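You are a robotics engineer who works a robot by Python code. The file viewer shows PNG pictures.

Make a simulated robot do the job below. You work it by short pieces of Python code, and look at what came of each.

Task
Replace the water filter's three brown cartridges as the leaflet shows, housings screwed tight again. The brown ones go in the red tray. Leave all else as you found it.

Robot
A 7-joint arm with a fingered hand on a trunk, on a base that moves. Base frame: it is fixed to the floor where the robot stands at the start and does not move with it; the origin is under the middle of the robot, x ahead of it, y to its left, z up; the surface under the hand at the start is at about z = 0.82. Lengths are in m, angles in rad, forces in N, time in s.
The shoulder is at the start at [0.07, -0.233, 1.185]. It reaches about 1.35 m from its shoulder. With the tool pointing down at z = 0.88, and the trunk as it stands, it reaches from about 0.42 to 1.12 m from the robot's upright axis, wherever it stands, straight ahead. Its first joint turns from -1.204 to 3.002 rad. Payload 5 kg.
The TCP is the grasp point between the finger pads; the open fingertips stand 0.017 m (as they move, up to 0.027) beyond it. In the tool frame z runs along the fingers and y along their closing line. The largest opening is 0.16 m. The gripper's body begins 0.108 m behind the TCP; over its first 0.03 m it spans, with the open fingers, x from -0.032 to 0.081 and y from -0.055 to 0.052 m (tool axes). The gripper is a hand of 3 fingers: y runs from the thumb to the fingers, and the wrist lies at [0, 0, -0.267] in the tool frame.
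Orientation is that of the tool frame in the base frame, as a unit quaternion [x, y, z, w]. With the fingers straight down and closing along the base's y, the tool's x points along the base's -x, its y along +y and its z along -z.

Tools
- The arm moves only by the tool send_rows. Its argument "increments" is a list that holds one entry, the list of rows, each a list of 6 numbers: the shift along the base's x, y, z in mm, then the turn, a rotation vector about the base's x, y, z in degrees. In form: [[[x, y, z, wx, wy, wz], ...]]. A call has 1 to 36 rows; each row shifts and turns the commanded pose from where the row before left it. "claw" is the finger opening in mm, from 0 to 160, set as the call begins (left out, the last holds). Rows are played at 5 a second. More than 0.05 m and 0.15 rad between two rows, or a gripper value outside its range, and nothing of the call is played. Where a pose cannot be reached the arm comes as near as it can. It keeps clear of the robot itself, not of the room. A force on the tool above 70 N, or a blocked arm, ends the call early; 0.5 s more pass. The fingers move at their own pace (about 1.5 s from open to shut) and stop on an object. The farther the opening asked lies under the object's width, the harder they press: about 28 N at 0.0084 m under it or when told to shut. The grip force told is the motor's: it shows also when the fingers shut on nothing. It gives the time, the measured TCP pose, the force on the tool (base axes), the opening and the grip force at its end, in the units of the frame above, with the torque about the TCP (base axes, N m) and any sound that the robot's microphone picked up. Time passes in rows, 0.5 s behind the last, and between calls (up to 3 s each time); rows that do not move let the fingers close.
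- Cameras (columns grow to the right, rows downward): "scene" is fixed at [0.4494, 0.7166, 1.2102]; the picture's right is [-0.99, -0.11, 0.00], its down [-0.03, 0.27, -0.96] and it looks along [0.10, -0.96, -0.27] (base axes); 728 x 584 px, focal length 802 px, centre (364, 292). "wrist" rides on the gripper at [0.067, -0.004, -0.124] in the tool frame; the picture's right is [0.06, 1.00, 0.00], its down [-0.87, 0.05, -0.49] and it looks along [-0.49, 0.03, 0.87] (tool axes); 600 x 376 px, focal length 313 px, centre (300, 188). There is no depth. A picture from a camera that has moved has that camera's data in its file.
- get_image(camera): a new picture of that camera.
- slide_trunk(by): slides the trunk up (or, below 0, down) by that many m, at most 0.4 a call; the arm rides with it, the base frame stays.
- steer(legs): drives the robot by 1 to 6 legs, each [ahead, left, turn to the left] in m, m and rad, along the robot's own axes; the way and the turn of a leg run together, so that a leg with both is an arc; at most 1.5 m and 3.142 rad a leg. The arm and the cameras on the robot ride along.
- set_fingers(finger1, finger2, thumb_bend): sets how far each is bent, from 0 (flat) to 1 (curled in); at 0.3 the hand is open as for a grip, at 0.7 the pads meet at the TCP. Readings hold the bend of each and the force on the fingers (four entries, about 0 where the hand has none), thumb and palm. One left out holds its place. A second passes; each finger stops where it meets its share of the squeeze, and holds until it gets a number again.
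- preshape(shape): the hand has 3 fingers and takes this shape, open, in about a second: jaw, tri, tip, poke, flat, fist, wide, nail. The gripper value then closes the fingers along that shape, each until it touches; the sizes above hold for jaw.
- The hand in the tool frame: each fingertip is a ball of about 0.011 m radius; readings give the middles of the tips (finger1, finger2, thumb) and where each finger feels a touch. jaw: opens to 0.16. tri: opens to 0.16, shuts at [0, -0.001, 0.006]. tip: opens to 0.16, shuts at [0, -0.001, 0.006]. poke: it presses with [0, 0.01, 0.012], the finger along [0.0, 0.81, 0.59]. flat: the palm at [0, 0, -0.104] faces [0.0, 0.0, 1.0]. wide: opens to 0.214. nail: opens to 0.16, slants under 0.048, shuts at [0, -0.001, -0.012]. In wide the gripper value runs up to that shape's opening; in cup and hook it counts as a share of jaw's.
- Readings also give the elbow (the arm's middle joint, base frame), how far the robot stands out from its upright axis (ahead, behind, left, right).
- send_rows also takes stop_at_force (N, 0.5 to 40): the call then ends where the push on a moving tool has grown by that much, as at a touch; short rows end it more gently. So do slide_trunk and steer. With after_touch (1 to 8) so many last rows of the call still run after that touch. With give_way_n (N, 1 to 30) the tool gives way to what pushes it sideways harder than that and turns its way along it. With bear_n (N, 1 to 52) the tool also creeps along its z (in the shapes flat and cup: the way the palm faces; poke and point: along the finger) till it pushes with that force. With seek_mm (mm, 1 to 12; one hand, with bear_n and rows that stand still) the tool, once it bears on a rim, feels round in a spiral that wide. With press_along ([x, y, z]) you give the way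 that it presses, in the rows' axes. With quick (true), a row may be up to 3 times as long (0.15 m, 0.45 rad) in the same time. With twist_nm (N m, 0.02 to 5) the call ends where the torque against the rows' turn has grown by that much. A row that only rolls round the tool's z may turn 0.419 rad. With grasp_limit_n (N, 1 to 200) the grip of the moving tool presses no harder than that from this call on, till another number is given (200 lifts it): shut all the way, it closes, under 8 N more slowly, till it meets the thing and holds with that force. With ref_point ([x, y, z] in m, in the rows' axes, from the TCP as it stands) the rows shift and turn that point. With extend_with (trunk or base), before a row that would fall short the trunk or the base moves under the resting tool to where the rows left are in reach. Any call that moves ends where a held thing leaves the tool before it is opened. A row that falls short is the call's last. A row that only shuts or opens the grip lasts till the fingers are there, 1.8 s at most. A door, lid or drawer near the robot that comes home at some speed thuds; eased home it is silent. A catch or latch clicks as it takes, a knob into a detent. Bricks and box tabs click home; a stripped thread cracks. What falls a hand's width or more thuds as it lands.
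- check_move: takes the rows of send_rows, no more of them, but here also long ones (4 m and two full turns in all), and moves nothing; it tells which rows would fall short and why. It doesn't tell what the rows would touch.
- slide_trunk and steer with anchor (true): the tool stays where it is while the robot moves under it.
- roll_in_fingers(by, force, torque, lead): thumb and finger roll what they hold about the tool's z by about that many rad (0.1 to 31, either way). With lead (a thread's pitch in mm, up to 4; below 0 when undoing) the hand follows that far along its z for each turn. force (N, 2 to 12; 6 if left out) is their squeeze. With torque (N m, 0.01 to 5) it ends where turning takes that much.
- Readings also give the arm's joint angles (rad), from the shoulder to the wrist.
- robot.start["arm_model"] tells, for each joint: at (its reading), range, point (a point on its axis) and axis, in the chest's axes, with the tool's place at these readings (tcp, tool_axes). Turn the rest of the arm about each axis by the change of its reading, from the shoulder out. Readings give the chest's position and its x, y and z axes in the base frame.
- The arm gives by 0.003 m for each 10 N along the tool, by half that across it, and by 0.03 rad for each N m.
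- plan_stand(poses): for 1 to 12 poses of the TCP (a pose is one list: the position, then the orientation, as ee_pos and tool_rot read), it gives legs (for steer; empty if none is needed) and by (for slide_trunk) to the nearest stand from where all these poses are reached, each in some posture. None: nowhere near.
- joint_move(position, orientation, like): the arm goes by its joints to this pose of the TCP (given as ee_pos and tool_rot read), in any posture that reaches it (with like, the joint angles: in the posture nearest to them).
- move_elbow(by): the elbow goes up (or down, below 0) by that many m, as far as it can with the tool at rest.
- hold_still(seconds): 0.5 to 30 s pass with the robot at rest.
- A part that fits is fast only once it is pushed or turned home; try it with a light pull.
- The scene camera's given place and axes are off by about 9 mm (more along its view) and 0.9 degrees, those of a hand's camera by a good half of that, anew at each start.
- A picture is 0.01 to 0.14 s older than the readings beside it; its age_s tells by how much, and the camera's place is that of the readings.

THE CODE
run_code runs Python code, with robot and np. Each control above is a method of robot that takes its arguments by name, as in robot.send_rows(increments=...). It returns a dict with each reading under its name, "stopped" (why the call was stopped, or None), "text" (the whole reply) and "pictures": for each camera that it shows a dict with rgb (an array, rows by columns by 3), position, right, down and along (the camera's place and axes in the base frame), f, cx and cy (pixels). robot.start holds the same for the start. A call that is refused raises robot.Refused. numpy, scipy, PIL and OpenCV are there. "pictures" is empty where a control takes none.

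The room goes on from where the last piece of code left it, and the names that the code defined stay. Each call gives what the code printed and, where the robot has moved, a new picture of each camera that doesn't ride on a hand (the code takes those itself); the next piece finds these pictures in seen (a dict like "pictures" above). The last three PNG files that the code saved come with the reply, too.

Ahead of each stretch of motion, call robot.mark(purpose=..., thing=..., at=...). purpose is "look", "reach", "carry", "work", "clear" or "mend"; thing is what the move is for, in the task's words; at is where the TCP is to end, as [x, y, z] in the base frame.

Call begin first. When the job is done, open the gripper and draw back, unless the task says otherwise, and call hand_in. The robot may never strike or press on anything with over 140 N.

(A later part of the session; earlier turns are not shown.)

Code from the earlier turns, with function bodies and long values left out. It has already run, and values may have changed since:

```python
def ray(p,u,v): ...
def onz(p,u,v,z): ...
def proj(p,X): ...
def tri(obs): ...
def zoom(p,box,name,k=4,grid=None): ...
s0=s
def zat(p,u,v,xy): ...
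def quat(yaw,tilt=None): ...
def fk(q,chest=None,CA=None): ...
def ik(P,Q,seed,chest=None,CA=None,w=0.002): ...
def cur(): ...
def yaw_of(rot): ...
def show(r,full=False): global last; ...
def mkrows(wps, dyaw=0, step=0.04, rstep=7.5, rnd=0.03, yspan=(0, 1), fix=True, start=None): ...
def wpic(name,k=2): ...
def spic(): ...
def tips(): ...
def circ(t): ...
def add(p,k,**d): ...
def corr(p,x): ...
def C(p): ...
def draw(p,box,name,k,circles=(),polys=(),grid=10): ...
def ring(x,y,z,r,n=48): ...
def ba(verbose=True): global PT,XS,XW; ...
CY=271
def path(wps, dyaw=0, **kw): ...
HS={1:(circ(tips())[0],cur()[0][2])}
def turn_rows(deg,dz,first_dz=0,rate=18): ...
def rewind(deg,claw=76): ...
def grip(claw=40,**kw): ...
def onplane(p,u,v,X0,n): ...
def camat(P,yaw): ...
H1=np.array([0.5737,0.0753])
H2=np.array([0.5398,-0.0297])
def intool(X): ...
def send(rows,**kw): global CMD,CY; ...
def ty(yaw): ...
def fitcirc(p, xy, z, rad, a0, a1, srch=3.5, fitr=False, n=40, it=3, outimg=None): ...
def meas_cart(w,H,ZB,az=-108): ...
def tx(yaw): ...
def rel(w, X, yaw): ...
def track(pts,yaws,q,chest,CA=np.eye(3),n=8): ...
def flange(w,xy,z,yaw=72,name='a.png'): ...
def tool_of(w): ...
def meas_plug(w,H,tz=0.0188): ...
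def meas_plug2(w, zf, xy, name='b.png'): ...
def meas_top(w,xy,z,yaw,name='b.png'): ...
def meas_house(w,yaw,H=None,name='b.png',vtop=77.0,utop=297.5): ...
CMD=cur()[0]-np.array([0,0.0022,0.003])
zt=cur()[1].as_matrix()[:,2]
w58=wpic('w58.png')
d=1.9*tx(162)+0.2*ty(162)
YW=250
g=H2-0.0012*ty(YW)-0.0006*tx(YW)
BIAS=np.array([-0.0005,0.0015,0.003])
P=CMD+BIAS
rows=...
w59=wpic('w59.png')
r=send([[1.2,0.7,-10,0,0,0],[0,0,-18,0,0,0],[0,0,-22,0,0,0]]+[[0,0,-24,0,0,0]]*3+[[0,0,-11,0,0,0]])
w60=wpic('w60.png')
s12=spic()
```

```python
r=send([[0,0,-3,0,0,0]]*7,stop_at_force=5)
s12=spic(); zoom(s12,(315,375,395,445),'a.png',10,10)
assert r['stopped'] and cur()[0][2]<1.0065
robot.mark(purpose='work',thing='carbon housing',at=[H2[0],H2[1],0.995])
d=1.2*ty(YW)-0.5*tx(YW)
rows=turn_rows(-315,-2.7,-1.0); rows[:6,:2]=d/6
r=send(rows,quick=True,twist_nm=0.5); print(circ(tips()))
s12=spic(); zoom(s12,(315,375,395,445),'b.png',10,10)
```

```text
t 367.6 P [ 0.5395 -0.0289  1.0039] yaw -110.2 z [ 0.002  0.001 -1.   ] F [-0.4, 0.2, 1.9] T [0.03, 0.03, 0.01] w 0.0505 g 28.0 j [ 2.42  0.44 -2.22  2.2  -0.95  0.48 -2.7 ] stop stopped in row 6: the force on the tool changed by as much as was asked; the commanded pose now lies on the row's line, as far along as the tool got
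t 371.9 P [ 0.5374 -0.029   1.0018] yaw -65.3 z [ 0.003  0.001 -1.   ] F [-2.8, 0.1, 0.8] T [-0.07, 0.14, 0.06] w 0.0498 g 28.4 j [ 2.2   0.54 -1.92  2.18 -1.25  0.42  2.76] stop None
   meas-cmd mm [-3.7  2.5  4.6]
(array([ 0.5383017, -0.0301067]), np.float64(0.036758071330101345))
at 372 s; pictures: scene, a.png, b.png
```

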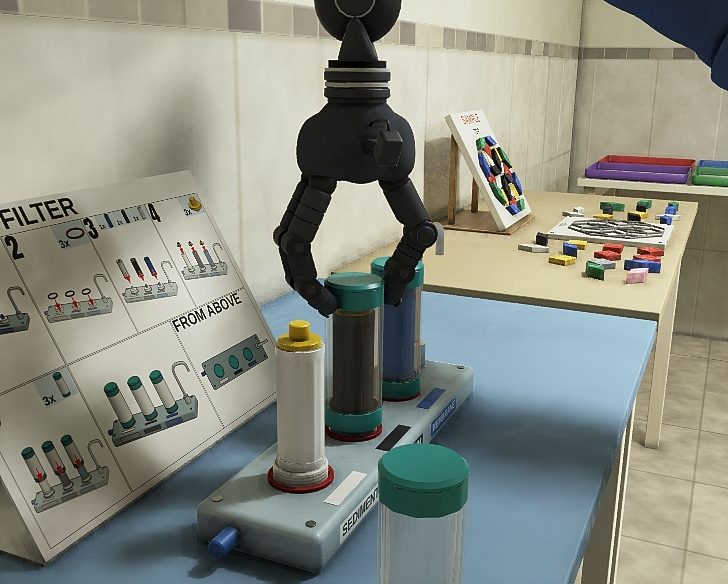

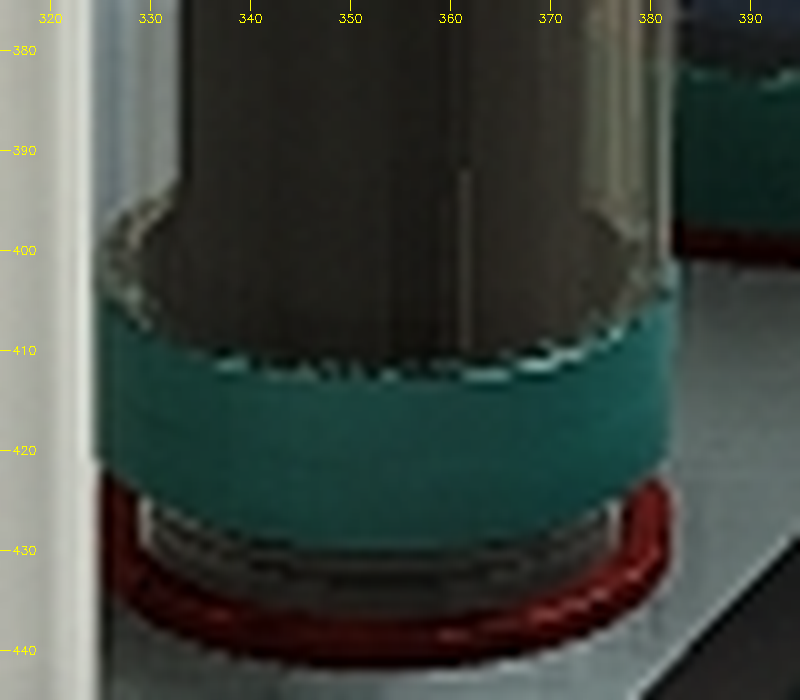

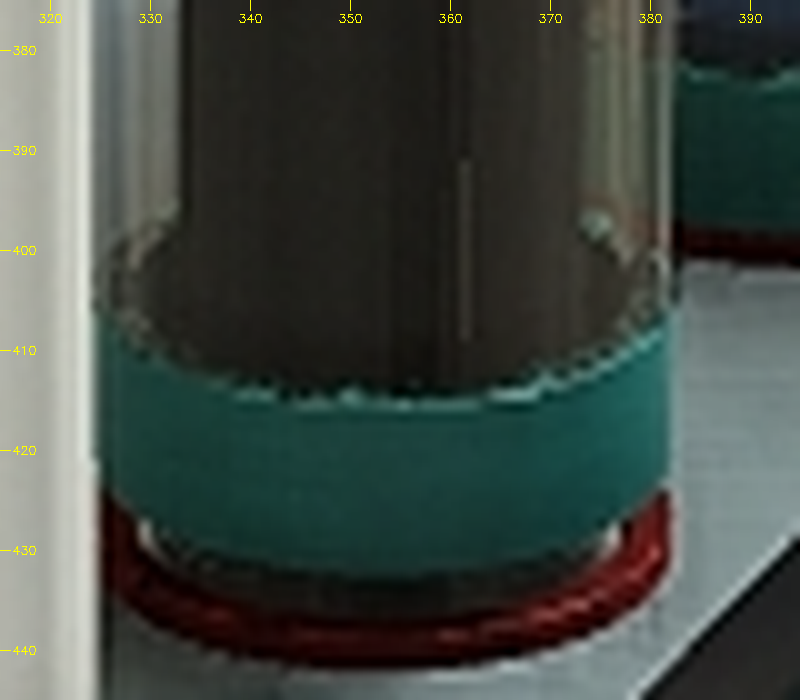

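```python
def screw_rest():
    for k in range(2):
        rewind(320,74); grip()
        r=send(turn_rows(-320,-2.7),quick=True,twist_nm=0.4)
        assert not r['stopped']
    rewind(320,74); grip()
    y0=CY
    r=send([[0,0,-0.1,0,0,-12]]*8+[[0,0,-0.06,0,0,-8]]*2+[[0,0,-0.04,0,0,-5]]*18,quick=True,twist_nm=0.35); print('last stroke',CY-y0)
    return r
r=screw_rest()
s12=spic(); zoom(s12,(315,375,395,445),'a.png',10,10); zoom(s0,(315,375,395,445),'b.png',10,10)
```

```text
t 376.5 P [ 0.5404 -0.0286  1.0006] yaw -105.1 z [ 0.005  0.004 -1.   ] F [-0.3, -0.1, -0.1] T [0.03, -0.01, -0.02] w 0.0736 g 0.0 j [ 2.42  0.44 -2.23  2.2  -0.94  0.47 -2.79] stop None
   meas-cmd mm [-0.7  2.9  3.4]
t 377.7 P [ 0.5403 -0.0293  0.9997] yaw -105.1 z [ 0.002  0.007 -1.   ] F [-3.5, 1.0, 0.5] T [0.01, 0.0, 0.08] w 0.0492 g 27.9 j [ 2.42  0.44 -2.23  2.2  -0.94  0.47 -2.79] stop None
   meas-cmd mm [-0.8  2.2  2.5]
   tips [[0.0149, 0.033, 0.0053], [-0.0151, 0.0337, 0.0057], [0.0004, -0.0359, 0.0058]] (array([ 0.54041667, -0.0301923 ]), np.float64(0.03626489989783459))
t 381.9 P [ 0.5399 -0.0288  0.9971] yaw -65.3 z [-0.002  0.008 -1.   ] F [-5.6, -1.1, -0.4] T [0.0, 0.0, 0.03] w 0.0488 g 28.2 j [ 2.19  0.54 -1.93  2.19 -1.25  0.42  2.76] stop None
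   meas-cmd mm [-1.2  2.7  2.6]
t 386.8 P [ 0.5408 -0.0287  1.0005] yaw -105.0 z [ 0.003  0.002 -1.   ] F [-0.2, -0.3, 0.0] T [-0.01, 0.0, -0.01] w 0.0736 g 0.0 j [ 2.42  0.44 -2.23  2.2  -0.94  0.48 -2.79] stop None
   meas-cmd mm [-0.3  2.8  6. ]
t 388.0 P [ 0.5392 -0.029   0.9991] yaw -105.4 z [ 0.002  0.004 -1.   ] F [-4.3, 1.5, -0.8] T [-0.03, -0.02, 0.04] w 0.0517 g 28.0 j [ 2.42  0.44 -2.23  2.2  -0.94  0.47 -2.79] stop None
   meas-cmd mm [-1.9  2.5  4.6]
   tips [[0.0146, 0.0351, 0.0056], [-0.0156, 0.0338, 0.0048], [-0.0008, -0.0365, 0.0043]] (array([ 0.54002146, -0.02820796]), np.float64(0.03712047118021774))
t 392.2 P [ 0.5383 -0.0297  0.9967] yaw -65.5 z [-0.003  0.007 -1.   ] F [-6.5, -2.6, -0.2] T [0.01, -0.05, 0.05] w 0.0508 g 27.8 j [ 2.19  0.54 -1.92  2.18 -1.25  0.41  2.76] stop None
   meas-cmd mm [-2.8  1.8  4.9]
t 397.6 P [ 0.54   -0.0301  0.9974] yaw -105.1 z [ 0.002  0.004 -1.   ] F [-0.4, 0.5, -0.3] T [-0.01, -0.01, 0.02] w 0.0737 g 0.0 j [ 2.41  0.44 -2.22  2.2  -0.94  0.47 -2.79] stop None
   meas-cmd mm [-1.1  1.4  5.6]
t 398.9 P [ 0.54   -0.0282  0.9975] yaw -105.3 z [ 0.     0.003 -1.   ] F [-3.8, 0.6, -0.2] T [0.03, 0.04, -0.07] w 0.0504 g 27.6 j [ 2.41  0.44 -2.22  2.2  -0.94  0.47 -2.79] stop None
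   meas-cmd mm [-1.1  3.3  5.7]
   tips [[0.0145, 0.0331, 0.0052], [-0.0153, 0.0346, 0.0063], [0.0003, -0.0374, 0.0043]] (array([ 0.53921984, -0.03016297]), np.float64(0.03724429254936582))
t 403.1 P [ 0.5408 -0.0313  0.9961] yaw 108.6 z [-0.003 -0.01  -1.   ] F [1.7, -1.4, 0.1] T [0.0, 0.0, 0.06] w 0.0503 g 27.6 j [ 2.3   0.49 -2.07  2.19 -1.12  0.44 -0.26] stop stopped in row 18: the torque grew by the amount asked; the commanded pose is now the measured one
last stroke -146.56140350877192
at 403 s; pictures: scene, a.png, b.png
```

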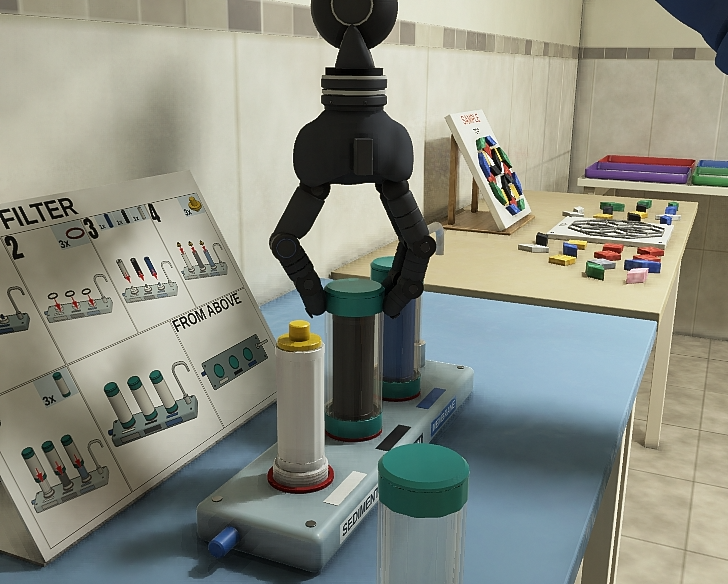

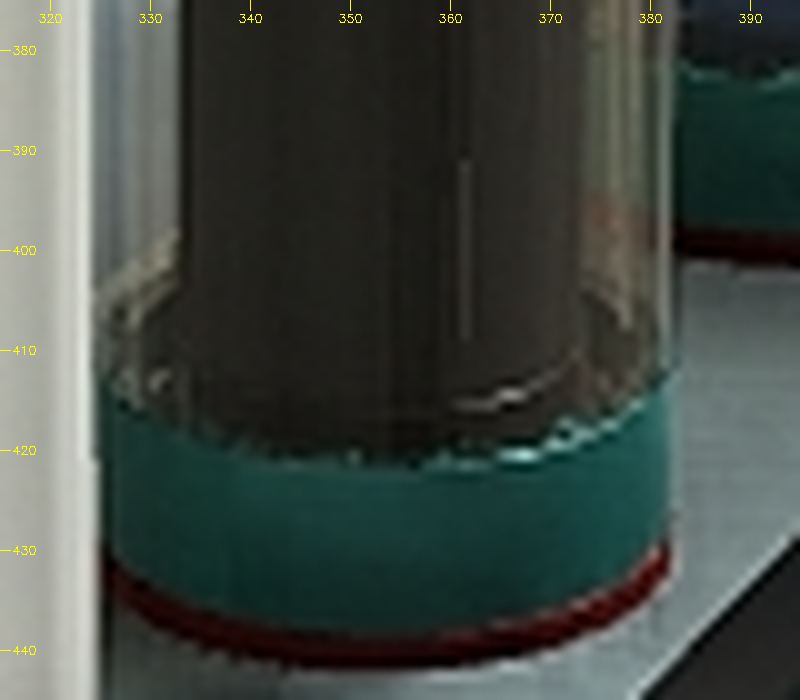

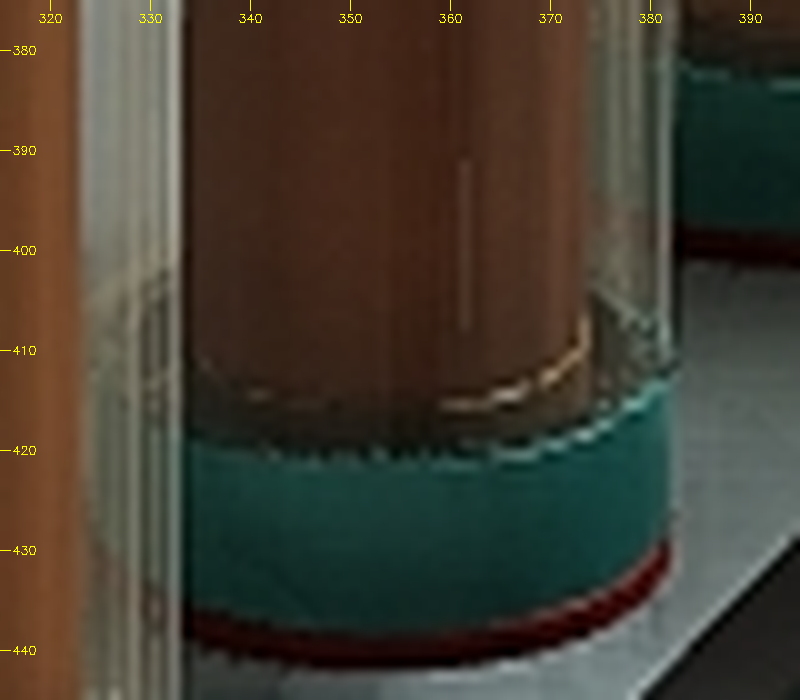

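```python
CMD=cur()[0]-BIAS
r=send([[0,0,0,0,0,-1.4]]*3+[[0]*6],twist_nm=1.0); print(r['text'])
assert r['stopped'] or r['wrist_torque'][2]>0.6
robot.mark(purpose='clear',thing='carbon housing',at=[0.54,-0.03,1.04])
r=send([[0]*6,[0,0,14,0,0,0],[0,0,32,0,0,0]],claw=76)
zt=cur()[1].as_matrix()[:,2]; print(zt)
g=HS[1][0]-0.0019*ty(162)
robot.mark(purpose='reach',thing='sediment housing',at=[g[0],g[1],0.956])
rows=path([[0.528,0.01,1.055],[g[0],g[1],1.045],[g[0],g[1],1.0]],dyaw=162-CY,step=0.04,rstep=8.3,rnd=0.03)
rows[:,3]+=np.degrees(-zt[1])/len(rows)*0.7; rows[:,4]+=np.degrees(zt[0])/len(rows)*0.7
r=send(rows)
w61=wpic('w61.png')
f,rr=meas_top(w61,HS[1][0],0.9695,162)
```

```text
t 404.3 P [ 0.5408 -0.0313  0.996 ] yaw 105.3 z [-0.006 -0.008 -1.   ] F [1.6, -3.5, 1.2] T [-0.03, -0.01, 0.61] w 0.0503 g 27.8 j [ 2.29  0.49 -2.07  2.19 -1.12  0.44 -0.21] stop None
   meas-cmd mm [-0.5  1.5  2.9]
time_s: 404.3
ee_pos: [0.5408, -0.0313, 0.996]
tool_rot: [0.795, -0.607, 0.0, 0.005]
wrist_force: [1.6, -3.5, 1.2]
wrist_torque: [-0.03, -0.01, 0.61]
grip_width: 0.0503
gripper_force: 27.8
shape: jaw
bend: [0.59, 0.58, 0.57]
finger forces: [14.5, 12.0, 0.0, 0.0, 24.9, 0.0]
fingertips: [[0.0152, 0.0333, 0.006], [-0.0153, 0.0346, 0.0063], [0.0001, -0.0358, 0.0042]]
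touch: [[0.0121, 0.0261, 0.0051], [-0.0122, 0.0288, 0.0059], [-0.0009, -0.028, 0.0047]]
joint angles: [2.293, 0.494, -2.068, 2.187, -1.121, 0.443, -0.209]
elbow: [0.4065, -0.4119, 1.5025]
joints allow a turn about the tool's z of: [3.142, -2.793]
trunk travel left (down, up): [-0.571, 0.369]
robot x, y, heading: [-0.055, 0.0586, -0.006]
stands out: [0.685, 0.28, 0.28, 0.568]
chest position: [-0.0525, 0.0557, 1.1803]
chest axes: [[1.0, -0.0027, -0.0041], [0.0028, 1.0, 0.0035], [0.004, -0.0035, 1.0]]
t 406.7 P [ 0.5394 -0.0297  1.0404] yaw 104.4 z [-0.006 -0.008 -1.   ] F [-0.5, 0.3, -0.2] T [0.0, 0.04, 0.0] w 0.0755 g 0.1 j [ 2.36  0.5  -2.05  2.17 -1.14  0.52 -0.21] stop None
   meas-cmd mm [-1.9  3.1  1.3]
[-0.00613065 -0.00790084 -0.99994999]
t 409.8 P [0.4634 0.2479 0.9986] yaw 161.9 z [ 0.007  0.003 -1.   ] F [0.3, 0.4, -0.1] T [0.0, 0.02, 0.01] w 0.0756 g 0.1 j [ 2.29  0.02 -1.9   2.04 -0.96  0.5  -0.78] stop None
   meas-cmd mm [-0.3  2.9  1.6]
(array([0.4613, 0.2454]), np.float64(0.0292), 0.00011) [-1.   2.  32.6]
at 410 s; pictures: scene, w61.png, b.png
```

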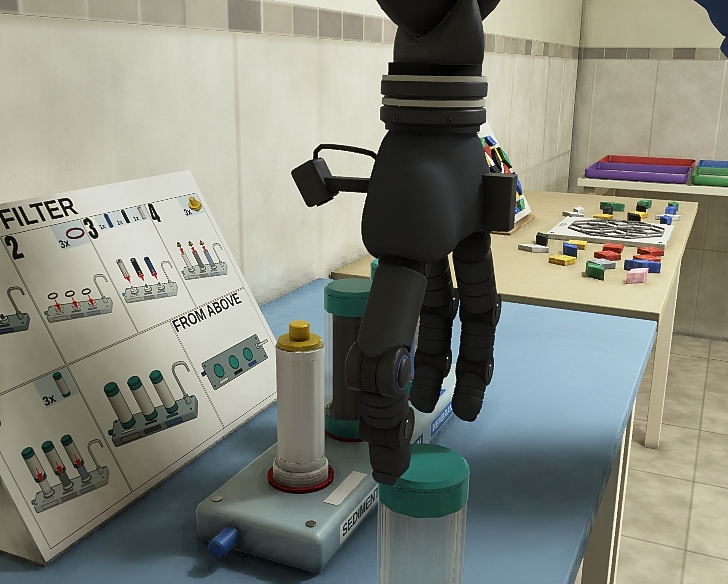

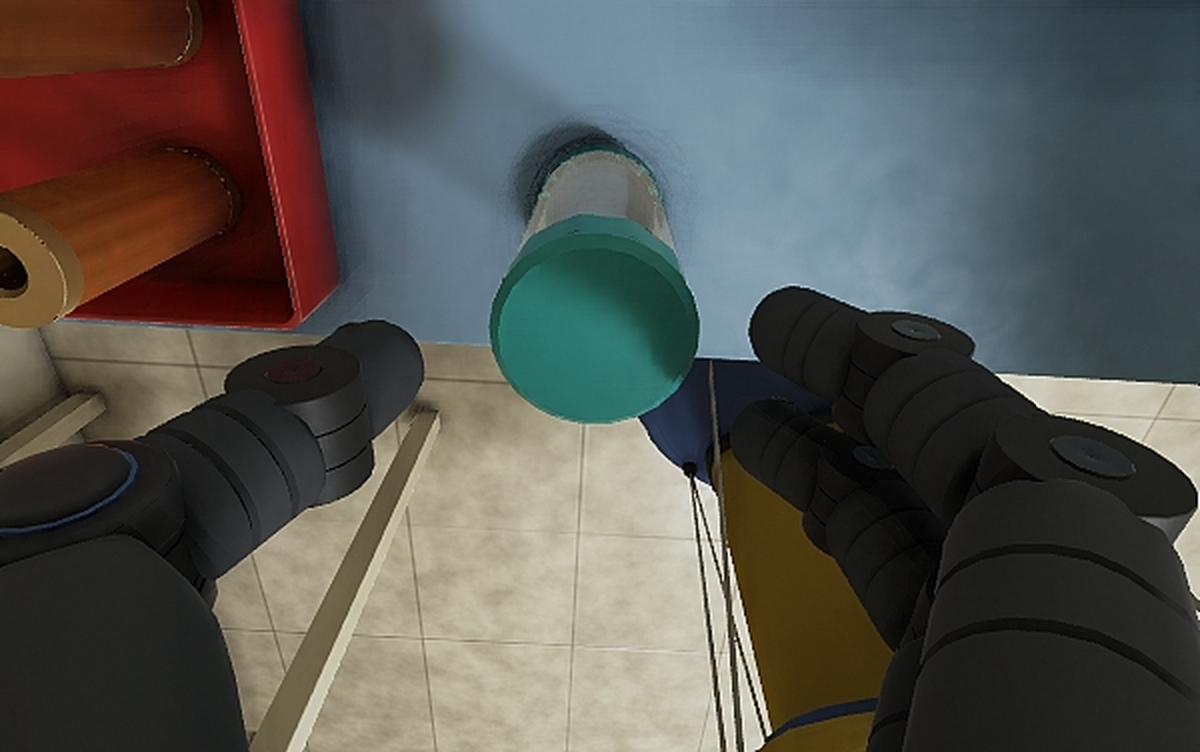

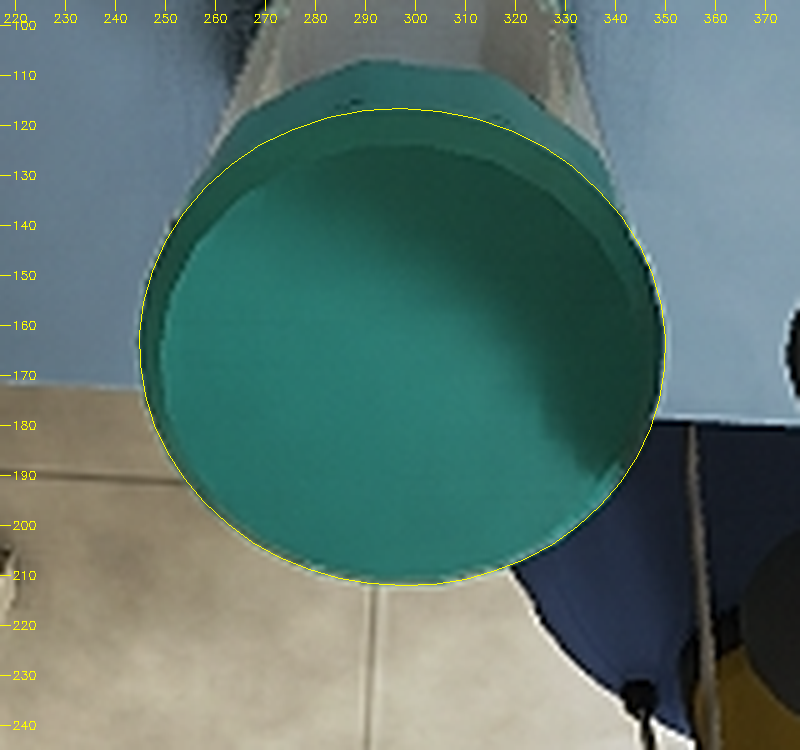

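```python
d=-0.7*tx(162)+0.2*ty(162)
r=send([[d[0],d[1],-26,-0.05,0.25,0],[0,0,-16.5,0,0,0]])
grip()
YW=250
g=H1-0.0016*ty(YW)+0.0003*tx(YW)
robot.mark(purpose='carry',thing='sediment housing',at=[g[0],g[1],1.005])
BIAS=np.array([-0.001,0.0022,0.0025])
P=CMD+BIAS
rows=path([[P[0],P[1],1.11],[0.515,0.165,1.175],[g[0],g[1],1.175],[g[0],g[1],1.148]],dyaw=YW-CY,step=0.035,rnd=0.04,yspan=(0.08,0.92))
print(robot.check_move(increments=[rows.tolist()])['text'].split('\n')[0])
r=send(rows)
w62=wpic('w62.png')
s12=spic(); zoom(s12,(260,270,340,355),'a.png',10,10)
tp,ft,rg=meas_house(w62,YW,H1,vtop=78,utop=298)
```

```text
t 411.3 P [0.4619 0.2475 0.9575] yaw 161.9 z [ 0.007  0.003 -1.   ] F [-0.1, 0.4, -0.2] T [0.03, 0.01, -0.01] w 0.0756 g 0.1 j [ 2.24 -0.   -1.93  2.05 -0.94  0.43 -0.76] stop None
   meas-cmd mm [-1.1  2.5  3. ]
t 412.5 P [0.462  0.2474 0.957 ] yaw 161.9 z [ 0.004  0.001 -1.   ] F [0.5, 0.8, 0.3] T [-0.03, -0.02, 0.01] w 0.0508 g 27.3 j [ 2.24 -0.   -1.93  2.05 -0.94  0.43 -0.76] stop None
   meas-cmd mm [-1.   2.4  2.5]
   tips [[0.0147, 0.0364, 0.0053], [-0.0148, 0.0353, 0.0056], [0.0005, -0.0359, 0.0042]] (array([0.46272884, 0.24559697]), np.float64(0.037406344917662745))
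every row is in reach
t 416.1 P [0.5722 0.0755 1.1474] yaw -110.1 z [-0.     0.007 -1.   ] F [-0.7, -0.3, -1.0] T [0.03, -0.04, -0.01] w 0.0511 g 28.0 j [ 2.62  0.22 -2.23  1.96 -0.83  0.81 -2.67] stop None
   meas-cmd mm [-1.1  1.6  1.9]
top (array([0.5747, 0.0757]), 0.0293, 0.00026) [ 0.7  1.9 -9.3] foot (array([0.5735, 0.0746]), 0.029, 0.00023) [ -1.1   1.2 135.2] lean [1.2 1.1]
ring (array([0.5744, 0.0734]), 0.0295, 0.00024) off [-0.9  1.2]
at 416 s; pictures: scene, w62.png, a.png, b.png
```

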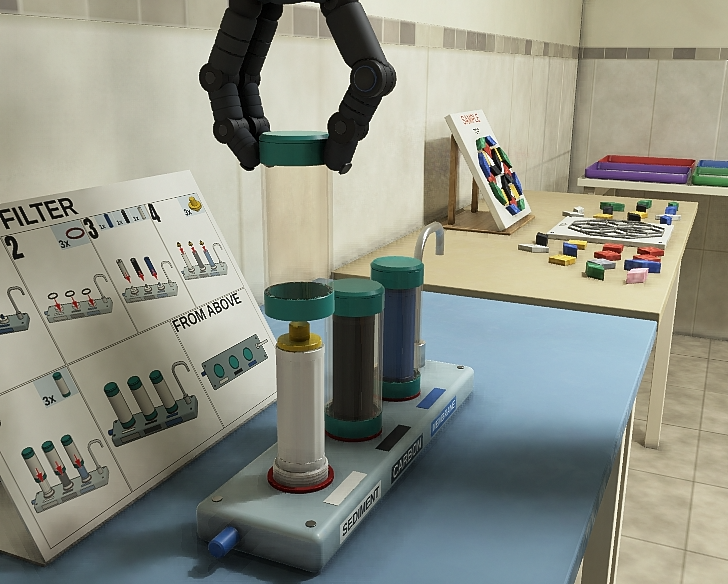

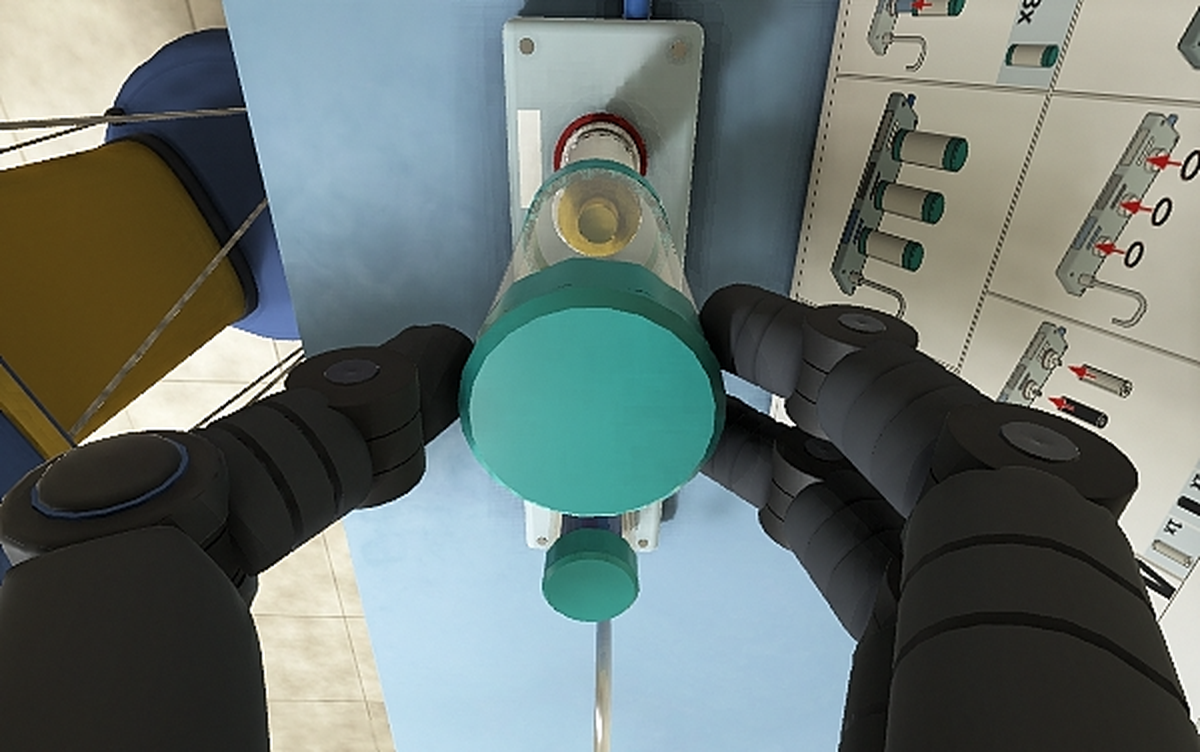

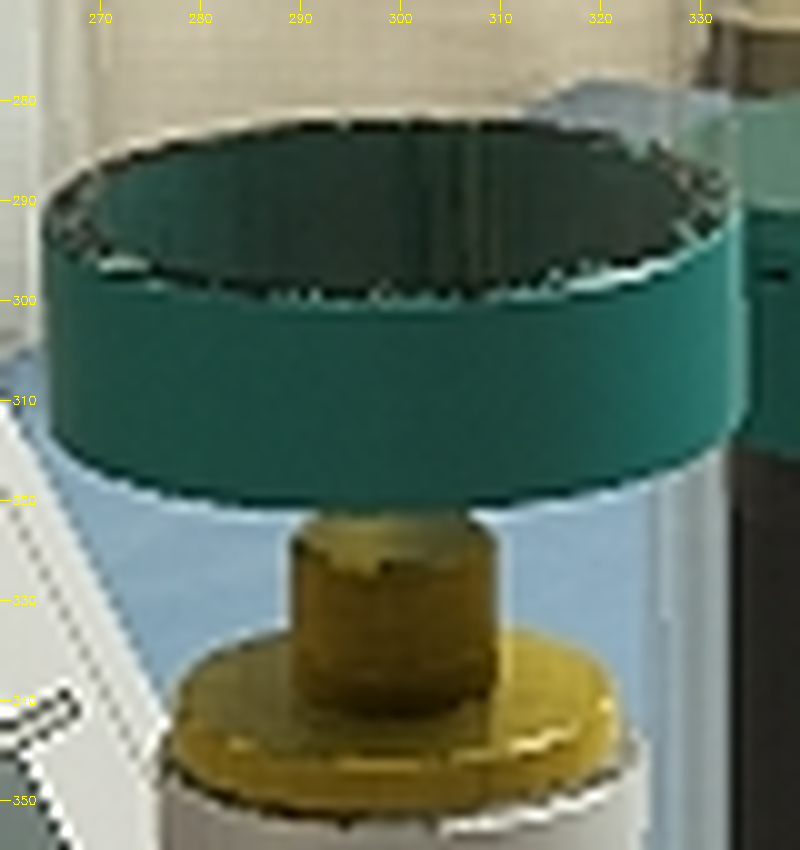

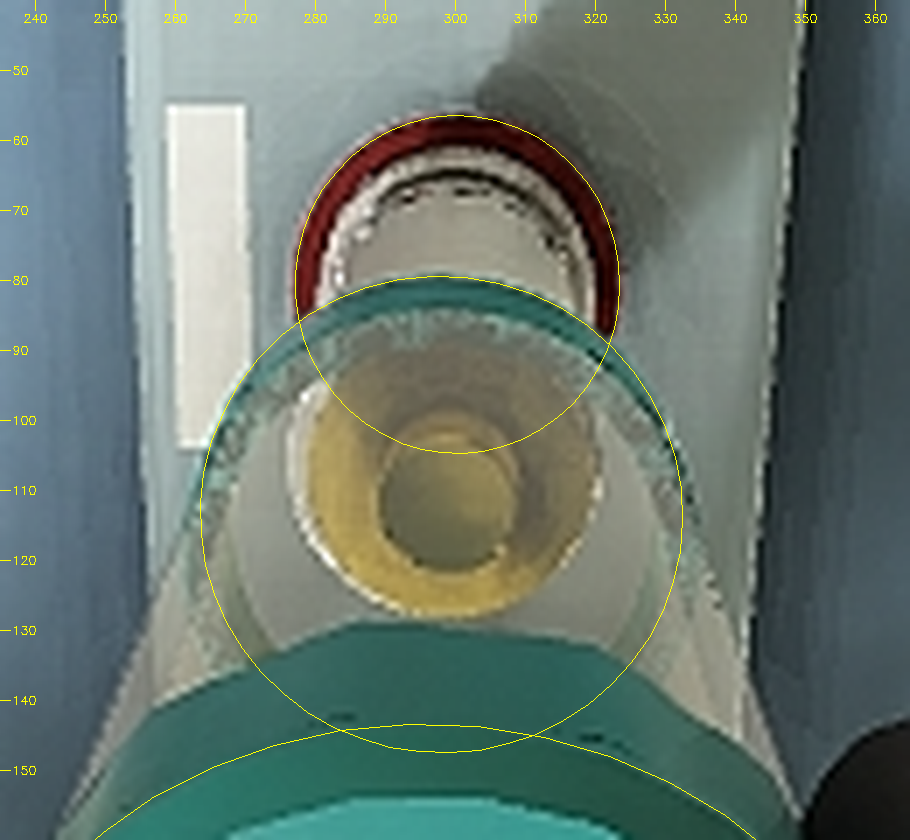

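```python
r=send([[0.2,-0.8,-10,0,0,0],[0,0,-18,0,0,0],[0,0,-22,0,0,0]]+[[0,0,-24,0,0,0]]*3+[[0,0,-11,0,0,0]])
w63=wpic('w63.png')
s12=spic(); zoom(s12,(260,425,340,500),'a.png',10,10)
tp,ft,rg=meas_house(w63,YW,H1,vtop=79.4,utop=298)
```

```text
t 418.0 P [0.5726 0.075  1.0154] yaw -110.1 z [-0.001  0.004 -1.   ] F [-0.4, -0.5, -1.0] T [0.0, 0.01, -0.03] w 0.0511 g 27.4 j [ 2.46  0.21 -2.27  2.05 -0.77  0.57 -2.6 ] stop None
   meas-cmd mm [-0.9  1.9  2.9]
top (array([0.5729, 0.0729]), 0.0293, 0.00013) [ 0.3  1.9 -9.3] foot (array([0.572 , 0.0723]), 0.029, 0.0001) [ -0.8   1.3 135.2] lean [0.9 0.6]
ring (array([0.5733, 0.0726]), 0.0295, 0.00018) off [-1.3 -0.3]
at 418 s; pictures: scene, w63.png, a.png, b.png
```

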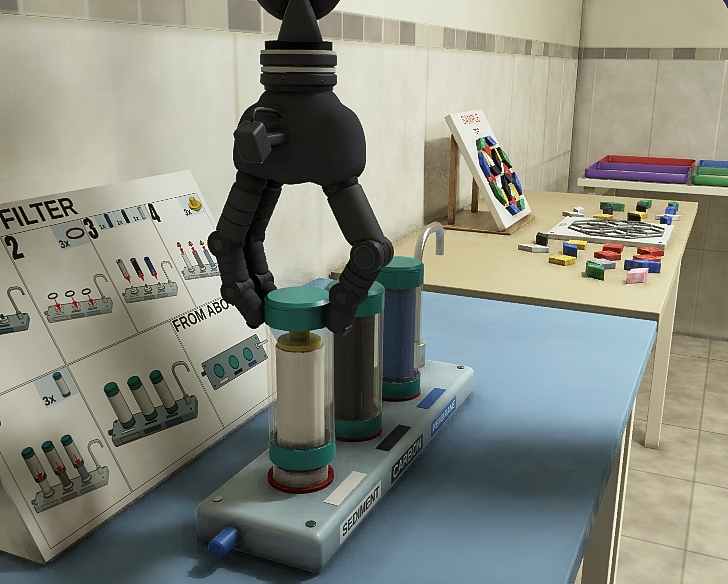

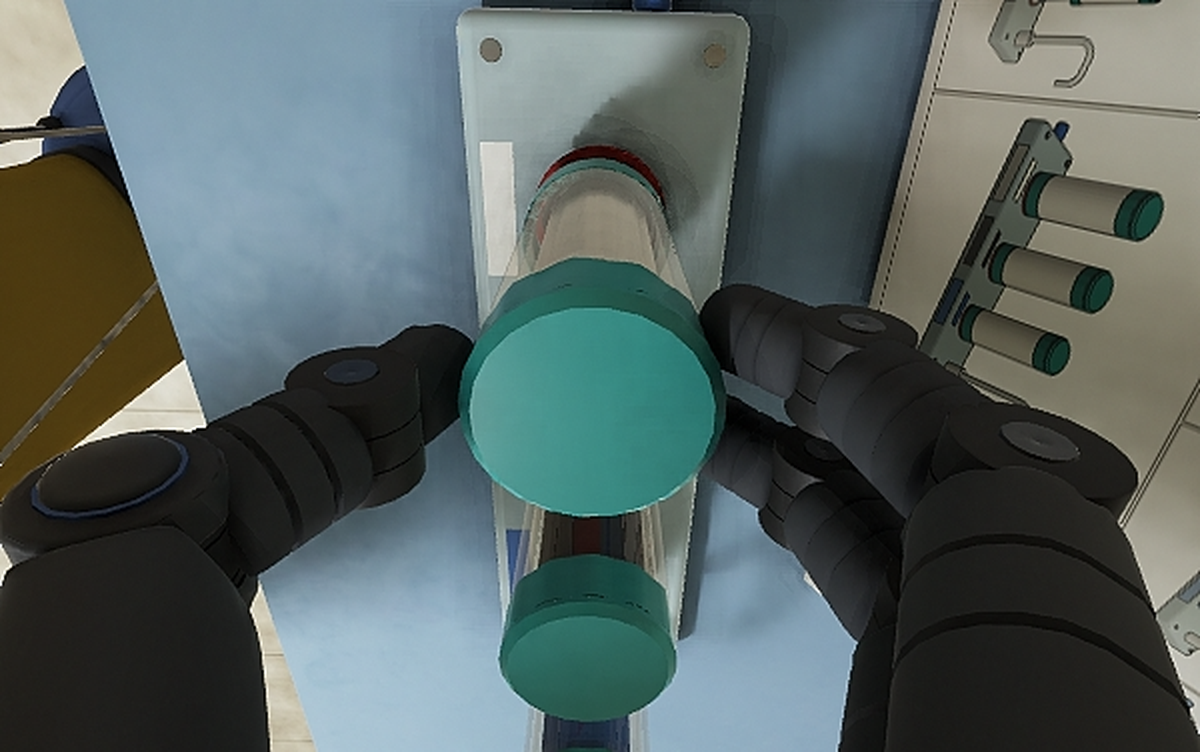

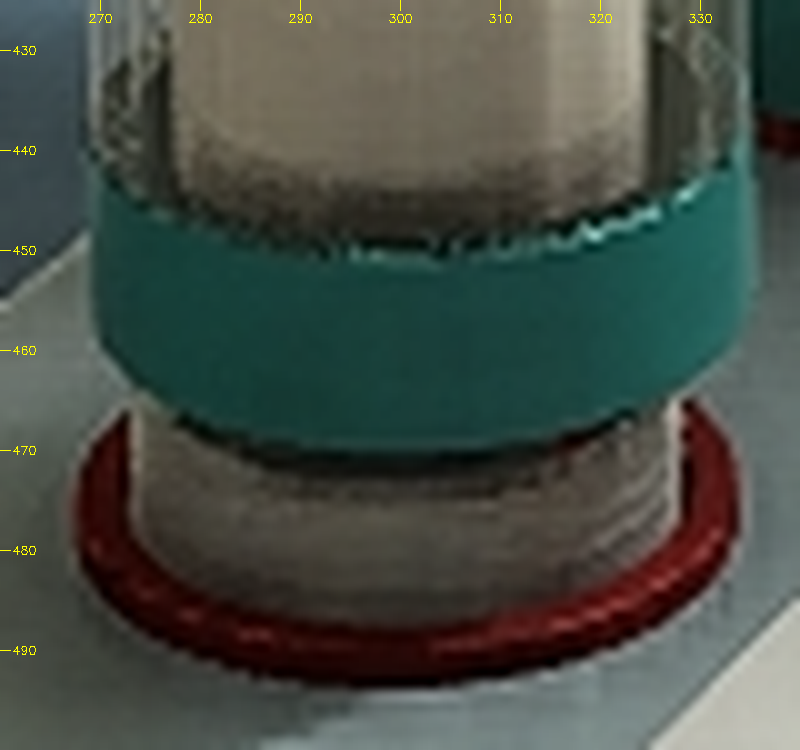

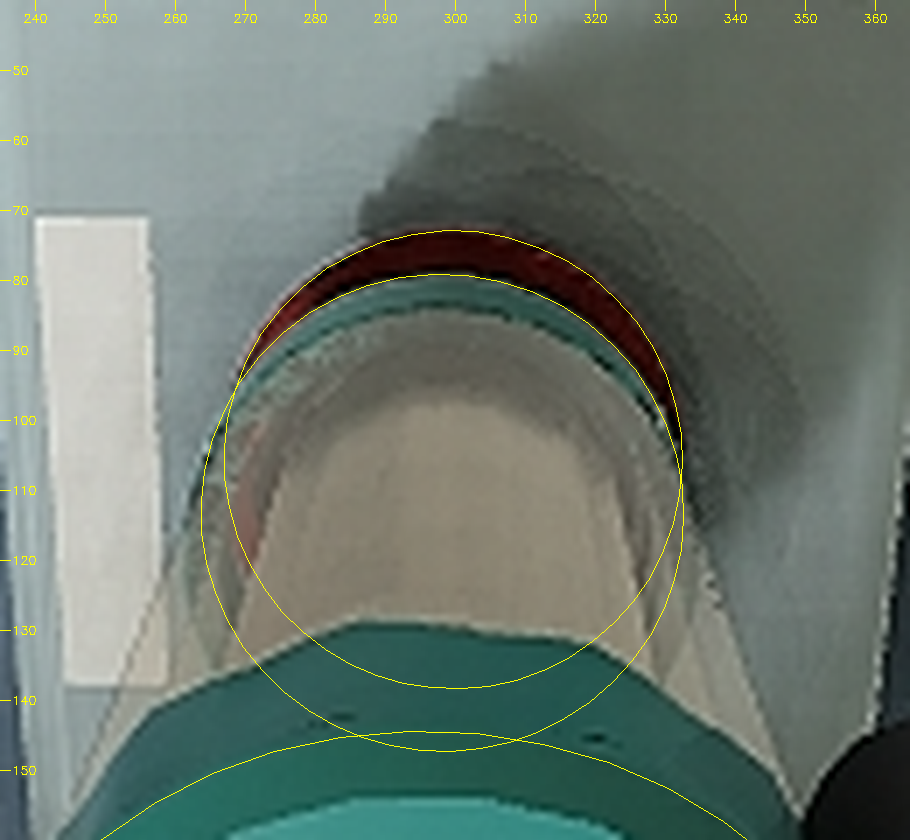

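```python
r=send([[1.3,0.3,-1.5,0,0,0]]+[[0,0,-3,0,0,0]]*7,stop_at_force=5)
s12=spic(); zoom(s12,(260,425,340,500),'a.png',10,10)
assert r['stopped'] and cur()[0][2]<1.0075
robot.mark(purpose='work',thing='sediment housing',at=[H1[0],H1[1],0.995])
d=0.9*ty(YW)-0.4*tx(YW)
rows=turn_rows(-310,-2.6,-1.0); rows[:6,:2]=d/6
r=send(rows,quick=True,twist_nm=0.5); print(circ(tips()))
s12=spic(); zoom(s12,(260,425,340,500),'b.png',10,10)
```

```text
t 419.6 P [0.5725 0.0757 1.005 ] yaw -110.1 z [ 0.001  0.006 -1.   ] F [-2.5, 0.4, 0.4] T [-0.03, -0.03, 0.01] w 0.0511 g 27.8 j [ 2.44  0.2  -2.27  2.05 -0.77  0.55 -2.59] stop stopped in row 5: the force on the tool changed by as much as was asked; the commanded pose now lies on the row's line, as far along as the tool got
t 423.8 P [0.5733 0.0743 1.0029] yaw -59.7 z [-0.004  0.005 -1.   ] F [-4.7, -1.7, 1.1] T [-0.02, 0.01, 0.02] w 0.051 g 27.9 j [ 2.14  0.35 -1.88  2.02 -1.24  0.44  2.7 ] stop None
   meas-cmd mm [-2.2  1.6  4. ]
(array([0.57215423, 0.07709956]), np.float64(0.03775083775138816))
at 424 s; pictures: scene, a.png, b.png
```

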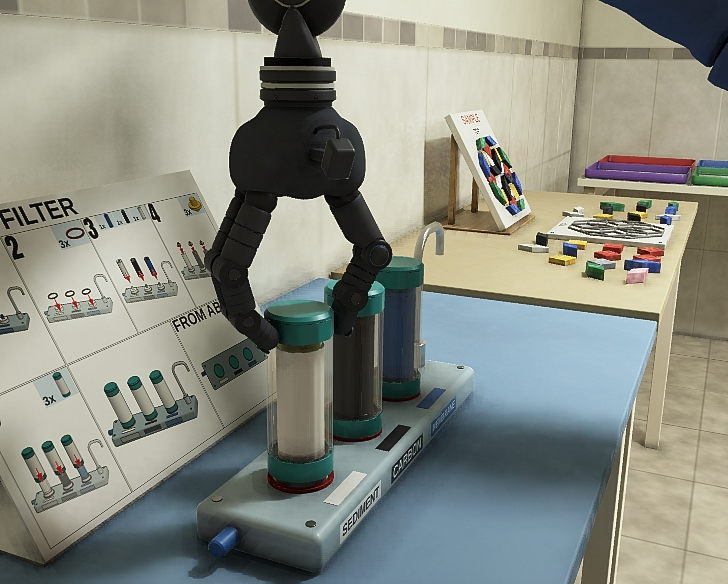

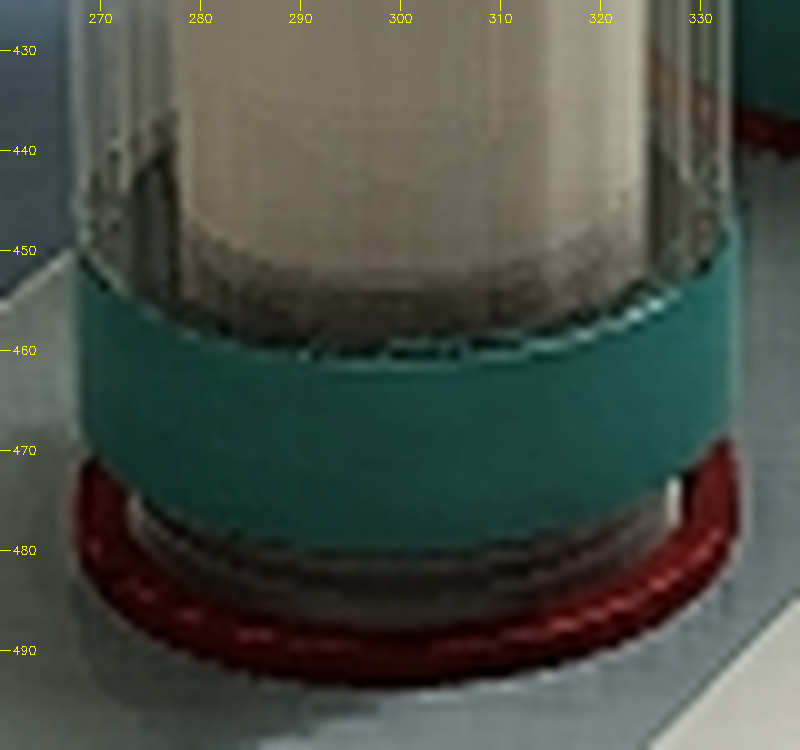

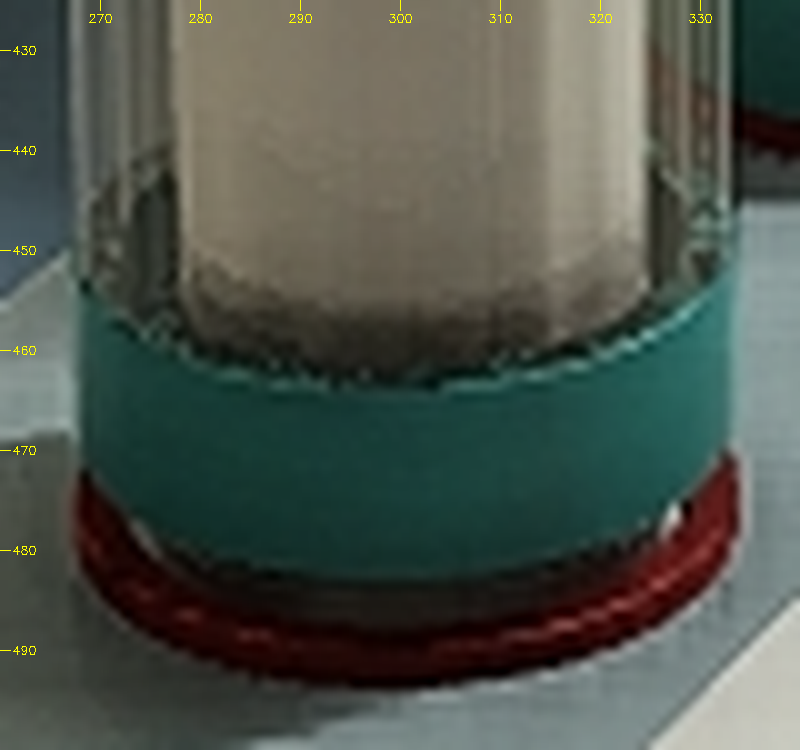

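```python
r=screw_rest()
assert r['stopped']
wa=wpic('w64.png'); ya=yaw_of(cur()[1])
CMD=cur()[0]-BIAS
r=send([[0,0,0,0,0,-1.4]]*3+[[0]*6],twist_nm=1.0); print(r['wrist_torque'],yaw_of(cur()[1])-ya)
wb=wpic('w64.png')
zoom(wa,(230,115,360,165),'a.png',8,10); zoom(wb,(230,115,360,165),'b.png',8,10)
```

```text
t 429.2 P [0.5743 0.0746 1.0029] yaw -99.4 z [-0.001  0.004 -1.   ] F [0.0, -0.4, -0.5] T [0.02, 0.01, 0.02] w 0.073 g 0.0 j [ 2.5   0.15 -2.36  2.06 -0.65  0.57 -2.75] stop None
   meas-cmd mm [-1.2  1.9  4. ]
t 430.3 P [0.5745 0.0745 1.0013] yaw -99.8 z [-0.003  0.003 -1.   ] F [-2.8, 1.0, -0.6] T [0.0, 0.0, -0.1] w 0.051 g 28.3 j [ 2.5   0.16 -2.36  2.06 -0.65  0.57 -2.74] stop None
   meas-cmd mm [-1.   1.8  2.4]
   tips [[0.0156, 0.0335, 0.005], [-0.0146, 0.0346, 0.0061], [-0.0001, -0.0372, 0.0044]] (array([0.57439649, 0.07378655]), np.float64(0.037238293947369515))
t 434.5 P [0.5753 0.0731 0.9998] yaw -60.3 z [-0.003  0.006 -1.   ] F [-4.8, -2.7, -1.0] T [0.0, -0.03, 0.01] w 0.05 g 28.3 j [ 2.13  0.36 -1.87  2.02 -1.25  0.43  2.7 ] stop None
   meas-cmd mm [-0.2  0.4  3.6]
t 439.7 P [0.5749 0.0747 1.0013] yaw -99.7 z [-0.001  0.004 -1.   ] F [-0.8, -0.3, 0.8] T [0.02, 0.02, 0.03] w 0.0735 g 0.0 j [ 2.48  0.17 -2.34  2.05 -0.68  0.56 -2.75] stop None
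   meas-cmd mm [-0.6  2.   5.1]
t 440.8 P [0.5721 0.0748 1.    ] yaw -99.8 z [-0.001  0.004 -1.   ] F [-3.9, 0.9, -0.2] T [-0.02, 0.05, -0.02] w 0.0502 g 28.1 j [ 2.48  0.17 -2.34  2.06 -0.68  0.56 -2.75] stop None
   meas-cmd mm [-3.4  2.1  3.8]
   tips [[0.0155, 0.0341, 0.0055], [-0.0153, 0.0335, 0.0068], [0.0004, -0.036, 0.0036]] (array([0.57281588, 0.07546243]), np.float64(0.0366005484261532))
t 445.0 P [0.5734 0.0743 0.9973] yaw -60.2 z [-0.008  0.009 -1.   ] F [-4.8, 0.8, 0.1] T [0.0, -0.05, 0.05] w 0.0496 g 27.7 j [ 2.13  0.36 -1.88  2.02 -1.24  0.43  2.71] stop None
   meas-cmd mm [-2.1  1.6  3.8]
t 450.5 P [0.5738 0.0749 0.9989] yaw -99.8 z [ 0.     0.006 -1.   ] F [-0.2, 0.3, 0.1] T [0.01, 0.04, 0.0] w 0.0733 g 0.0 j [ 2.48  0.16 -2.35  2.06 -0.66  0.56 -2.75] stop None
   meas-cmd mm [-1.7  2.2  5.4]
t 451.6 P [0.5719 0.0747 0.9988] yaw -99.8 z [ 0.     0.006 -1.   ] F [-3.3, -0.5, 0.2] T [0.03, -0.01, 0.04] w 0.0519 g 27.9 j [ 2.48  0.16 -2.35  2.06 -0.66  0.56 -2.75] stop None
   meas-cmd mm [-3.6  2.   5.3]
   tips [[0.0144, 0.0352, 0.0057], [-0.0142, 0.0339, 0.0051], [-0.0003, -0.0371, 0.004]] (array([0.57232962, 0.07634469]), np.float64(0.03729698831917246))
t 455.9 P [0.5748 0.0749 0.9968] yaw 109.1 z [ 0.003 -0.002 -1.   ] F [2.5, -0.7, 0.5] T [-0.01, 0.04, 0.13] w 0.0513 g 28.0 j [ 2.27  0.3  -2.06  2.04 -1.05  0.48 -0.21] stop stopped in row 19: the torque grew by the amount asked; the commanded pose is now the measured one
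last stroke -150.7719298245614
t 457.2 P [0.5751 0.0748 0.9968] yaw 106.3 z [-0.    -0.007 -1.   ] F [1.3, 0.3, 1.1] T [0.0, 0.0, 0.66] w 0.0513 g 28.1 j [ 2.26  0.3  -2.05  2.03 -1.06  0.48 -0.16] stop None
   meas-cmd mm [-0.7  2.1  2.5]
[0.0, 0.0, 0.66] -2.8635084306172445
at 457 s; pictures: scene, w64.png, a.png, b.png
```

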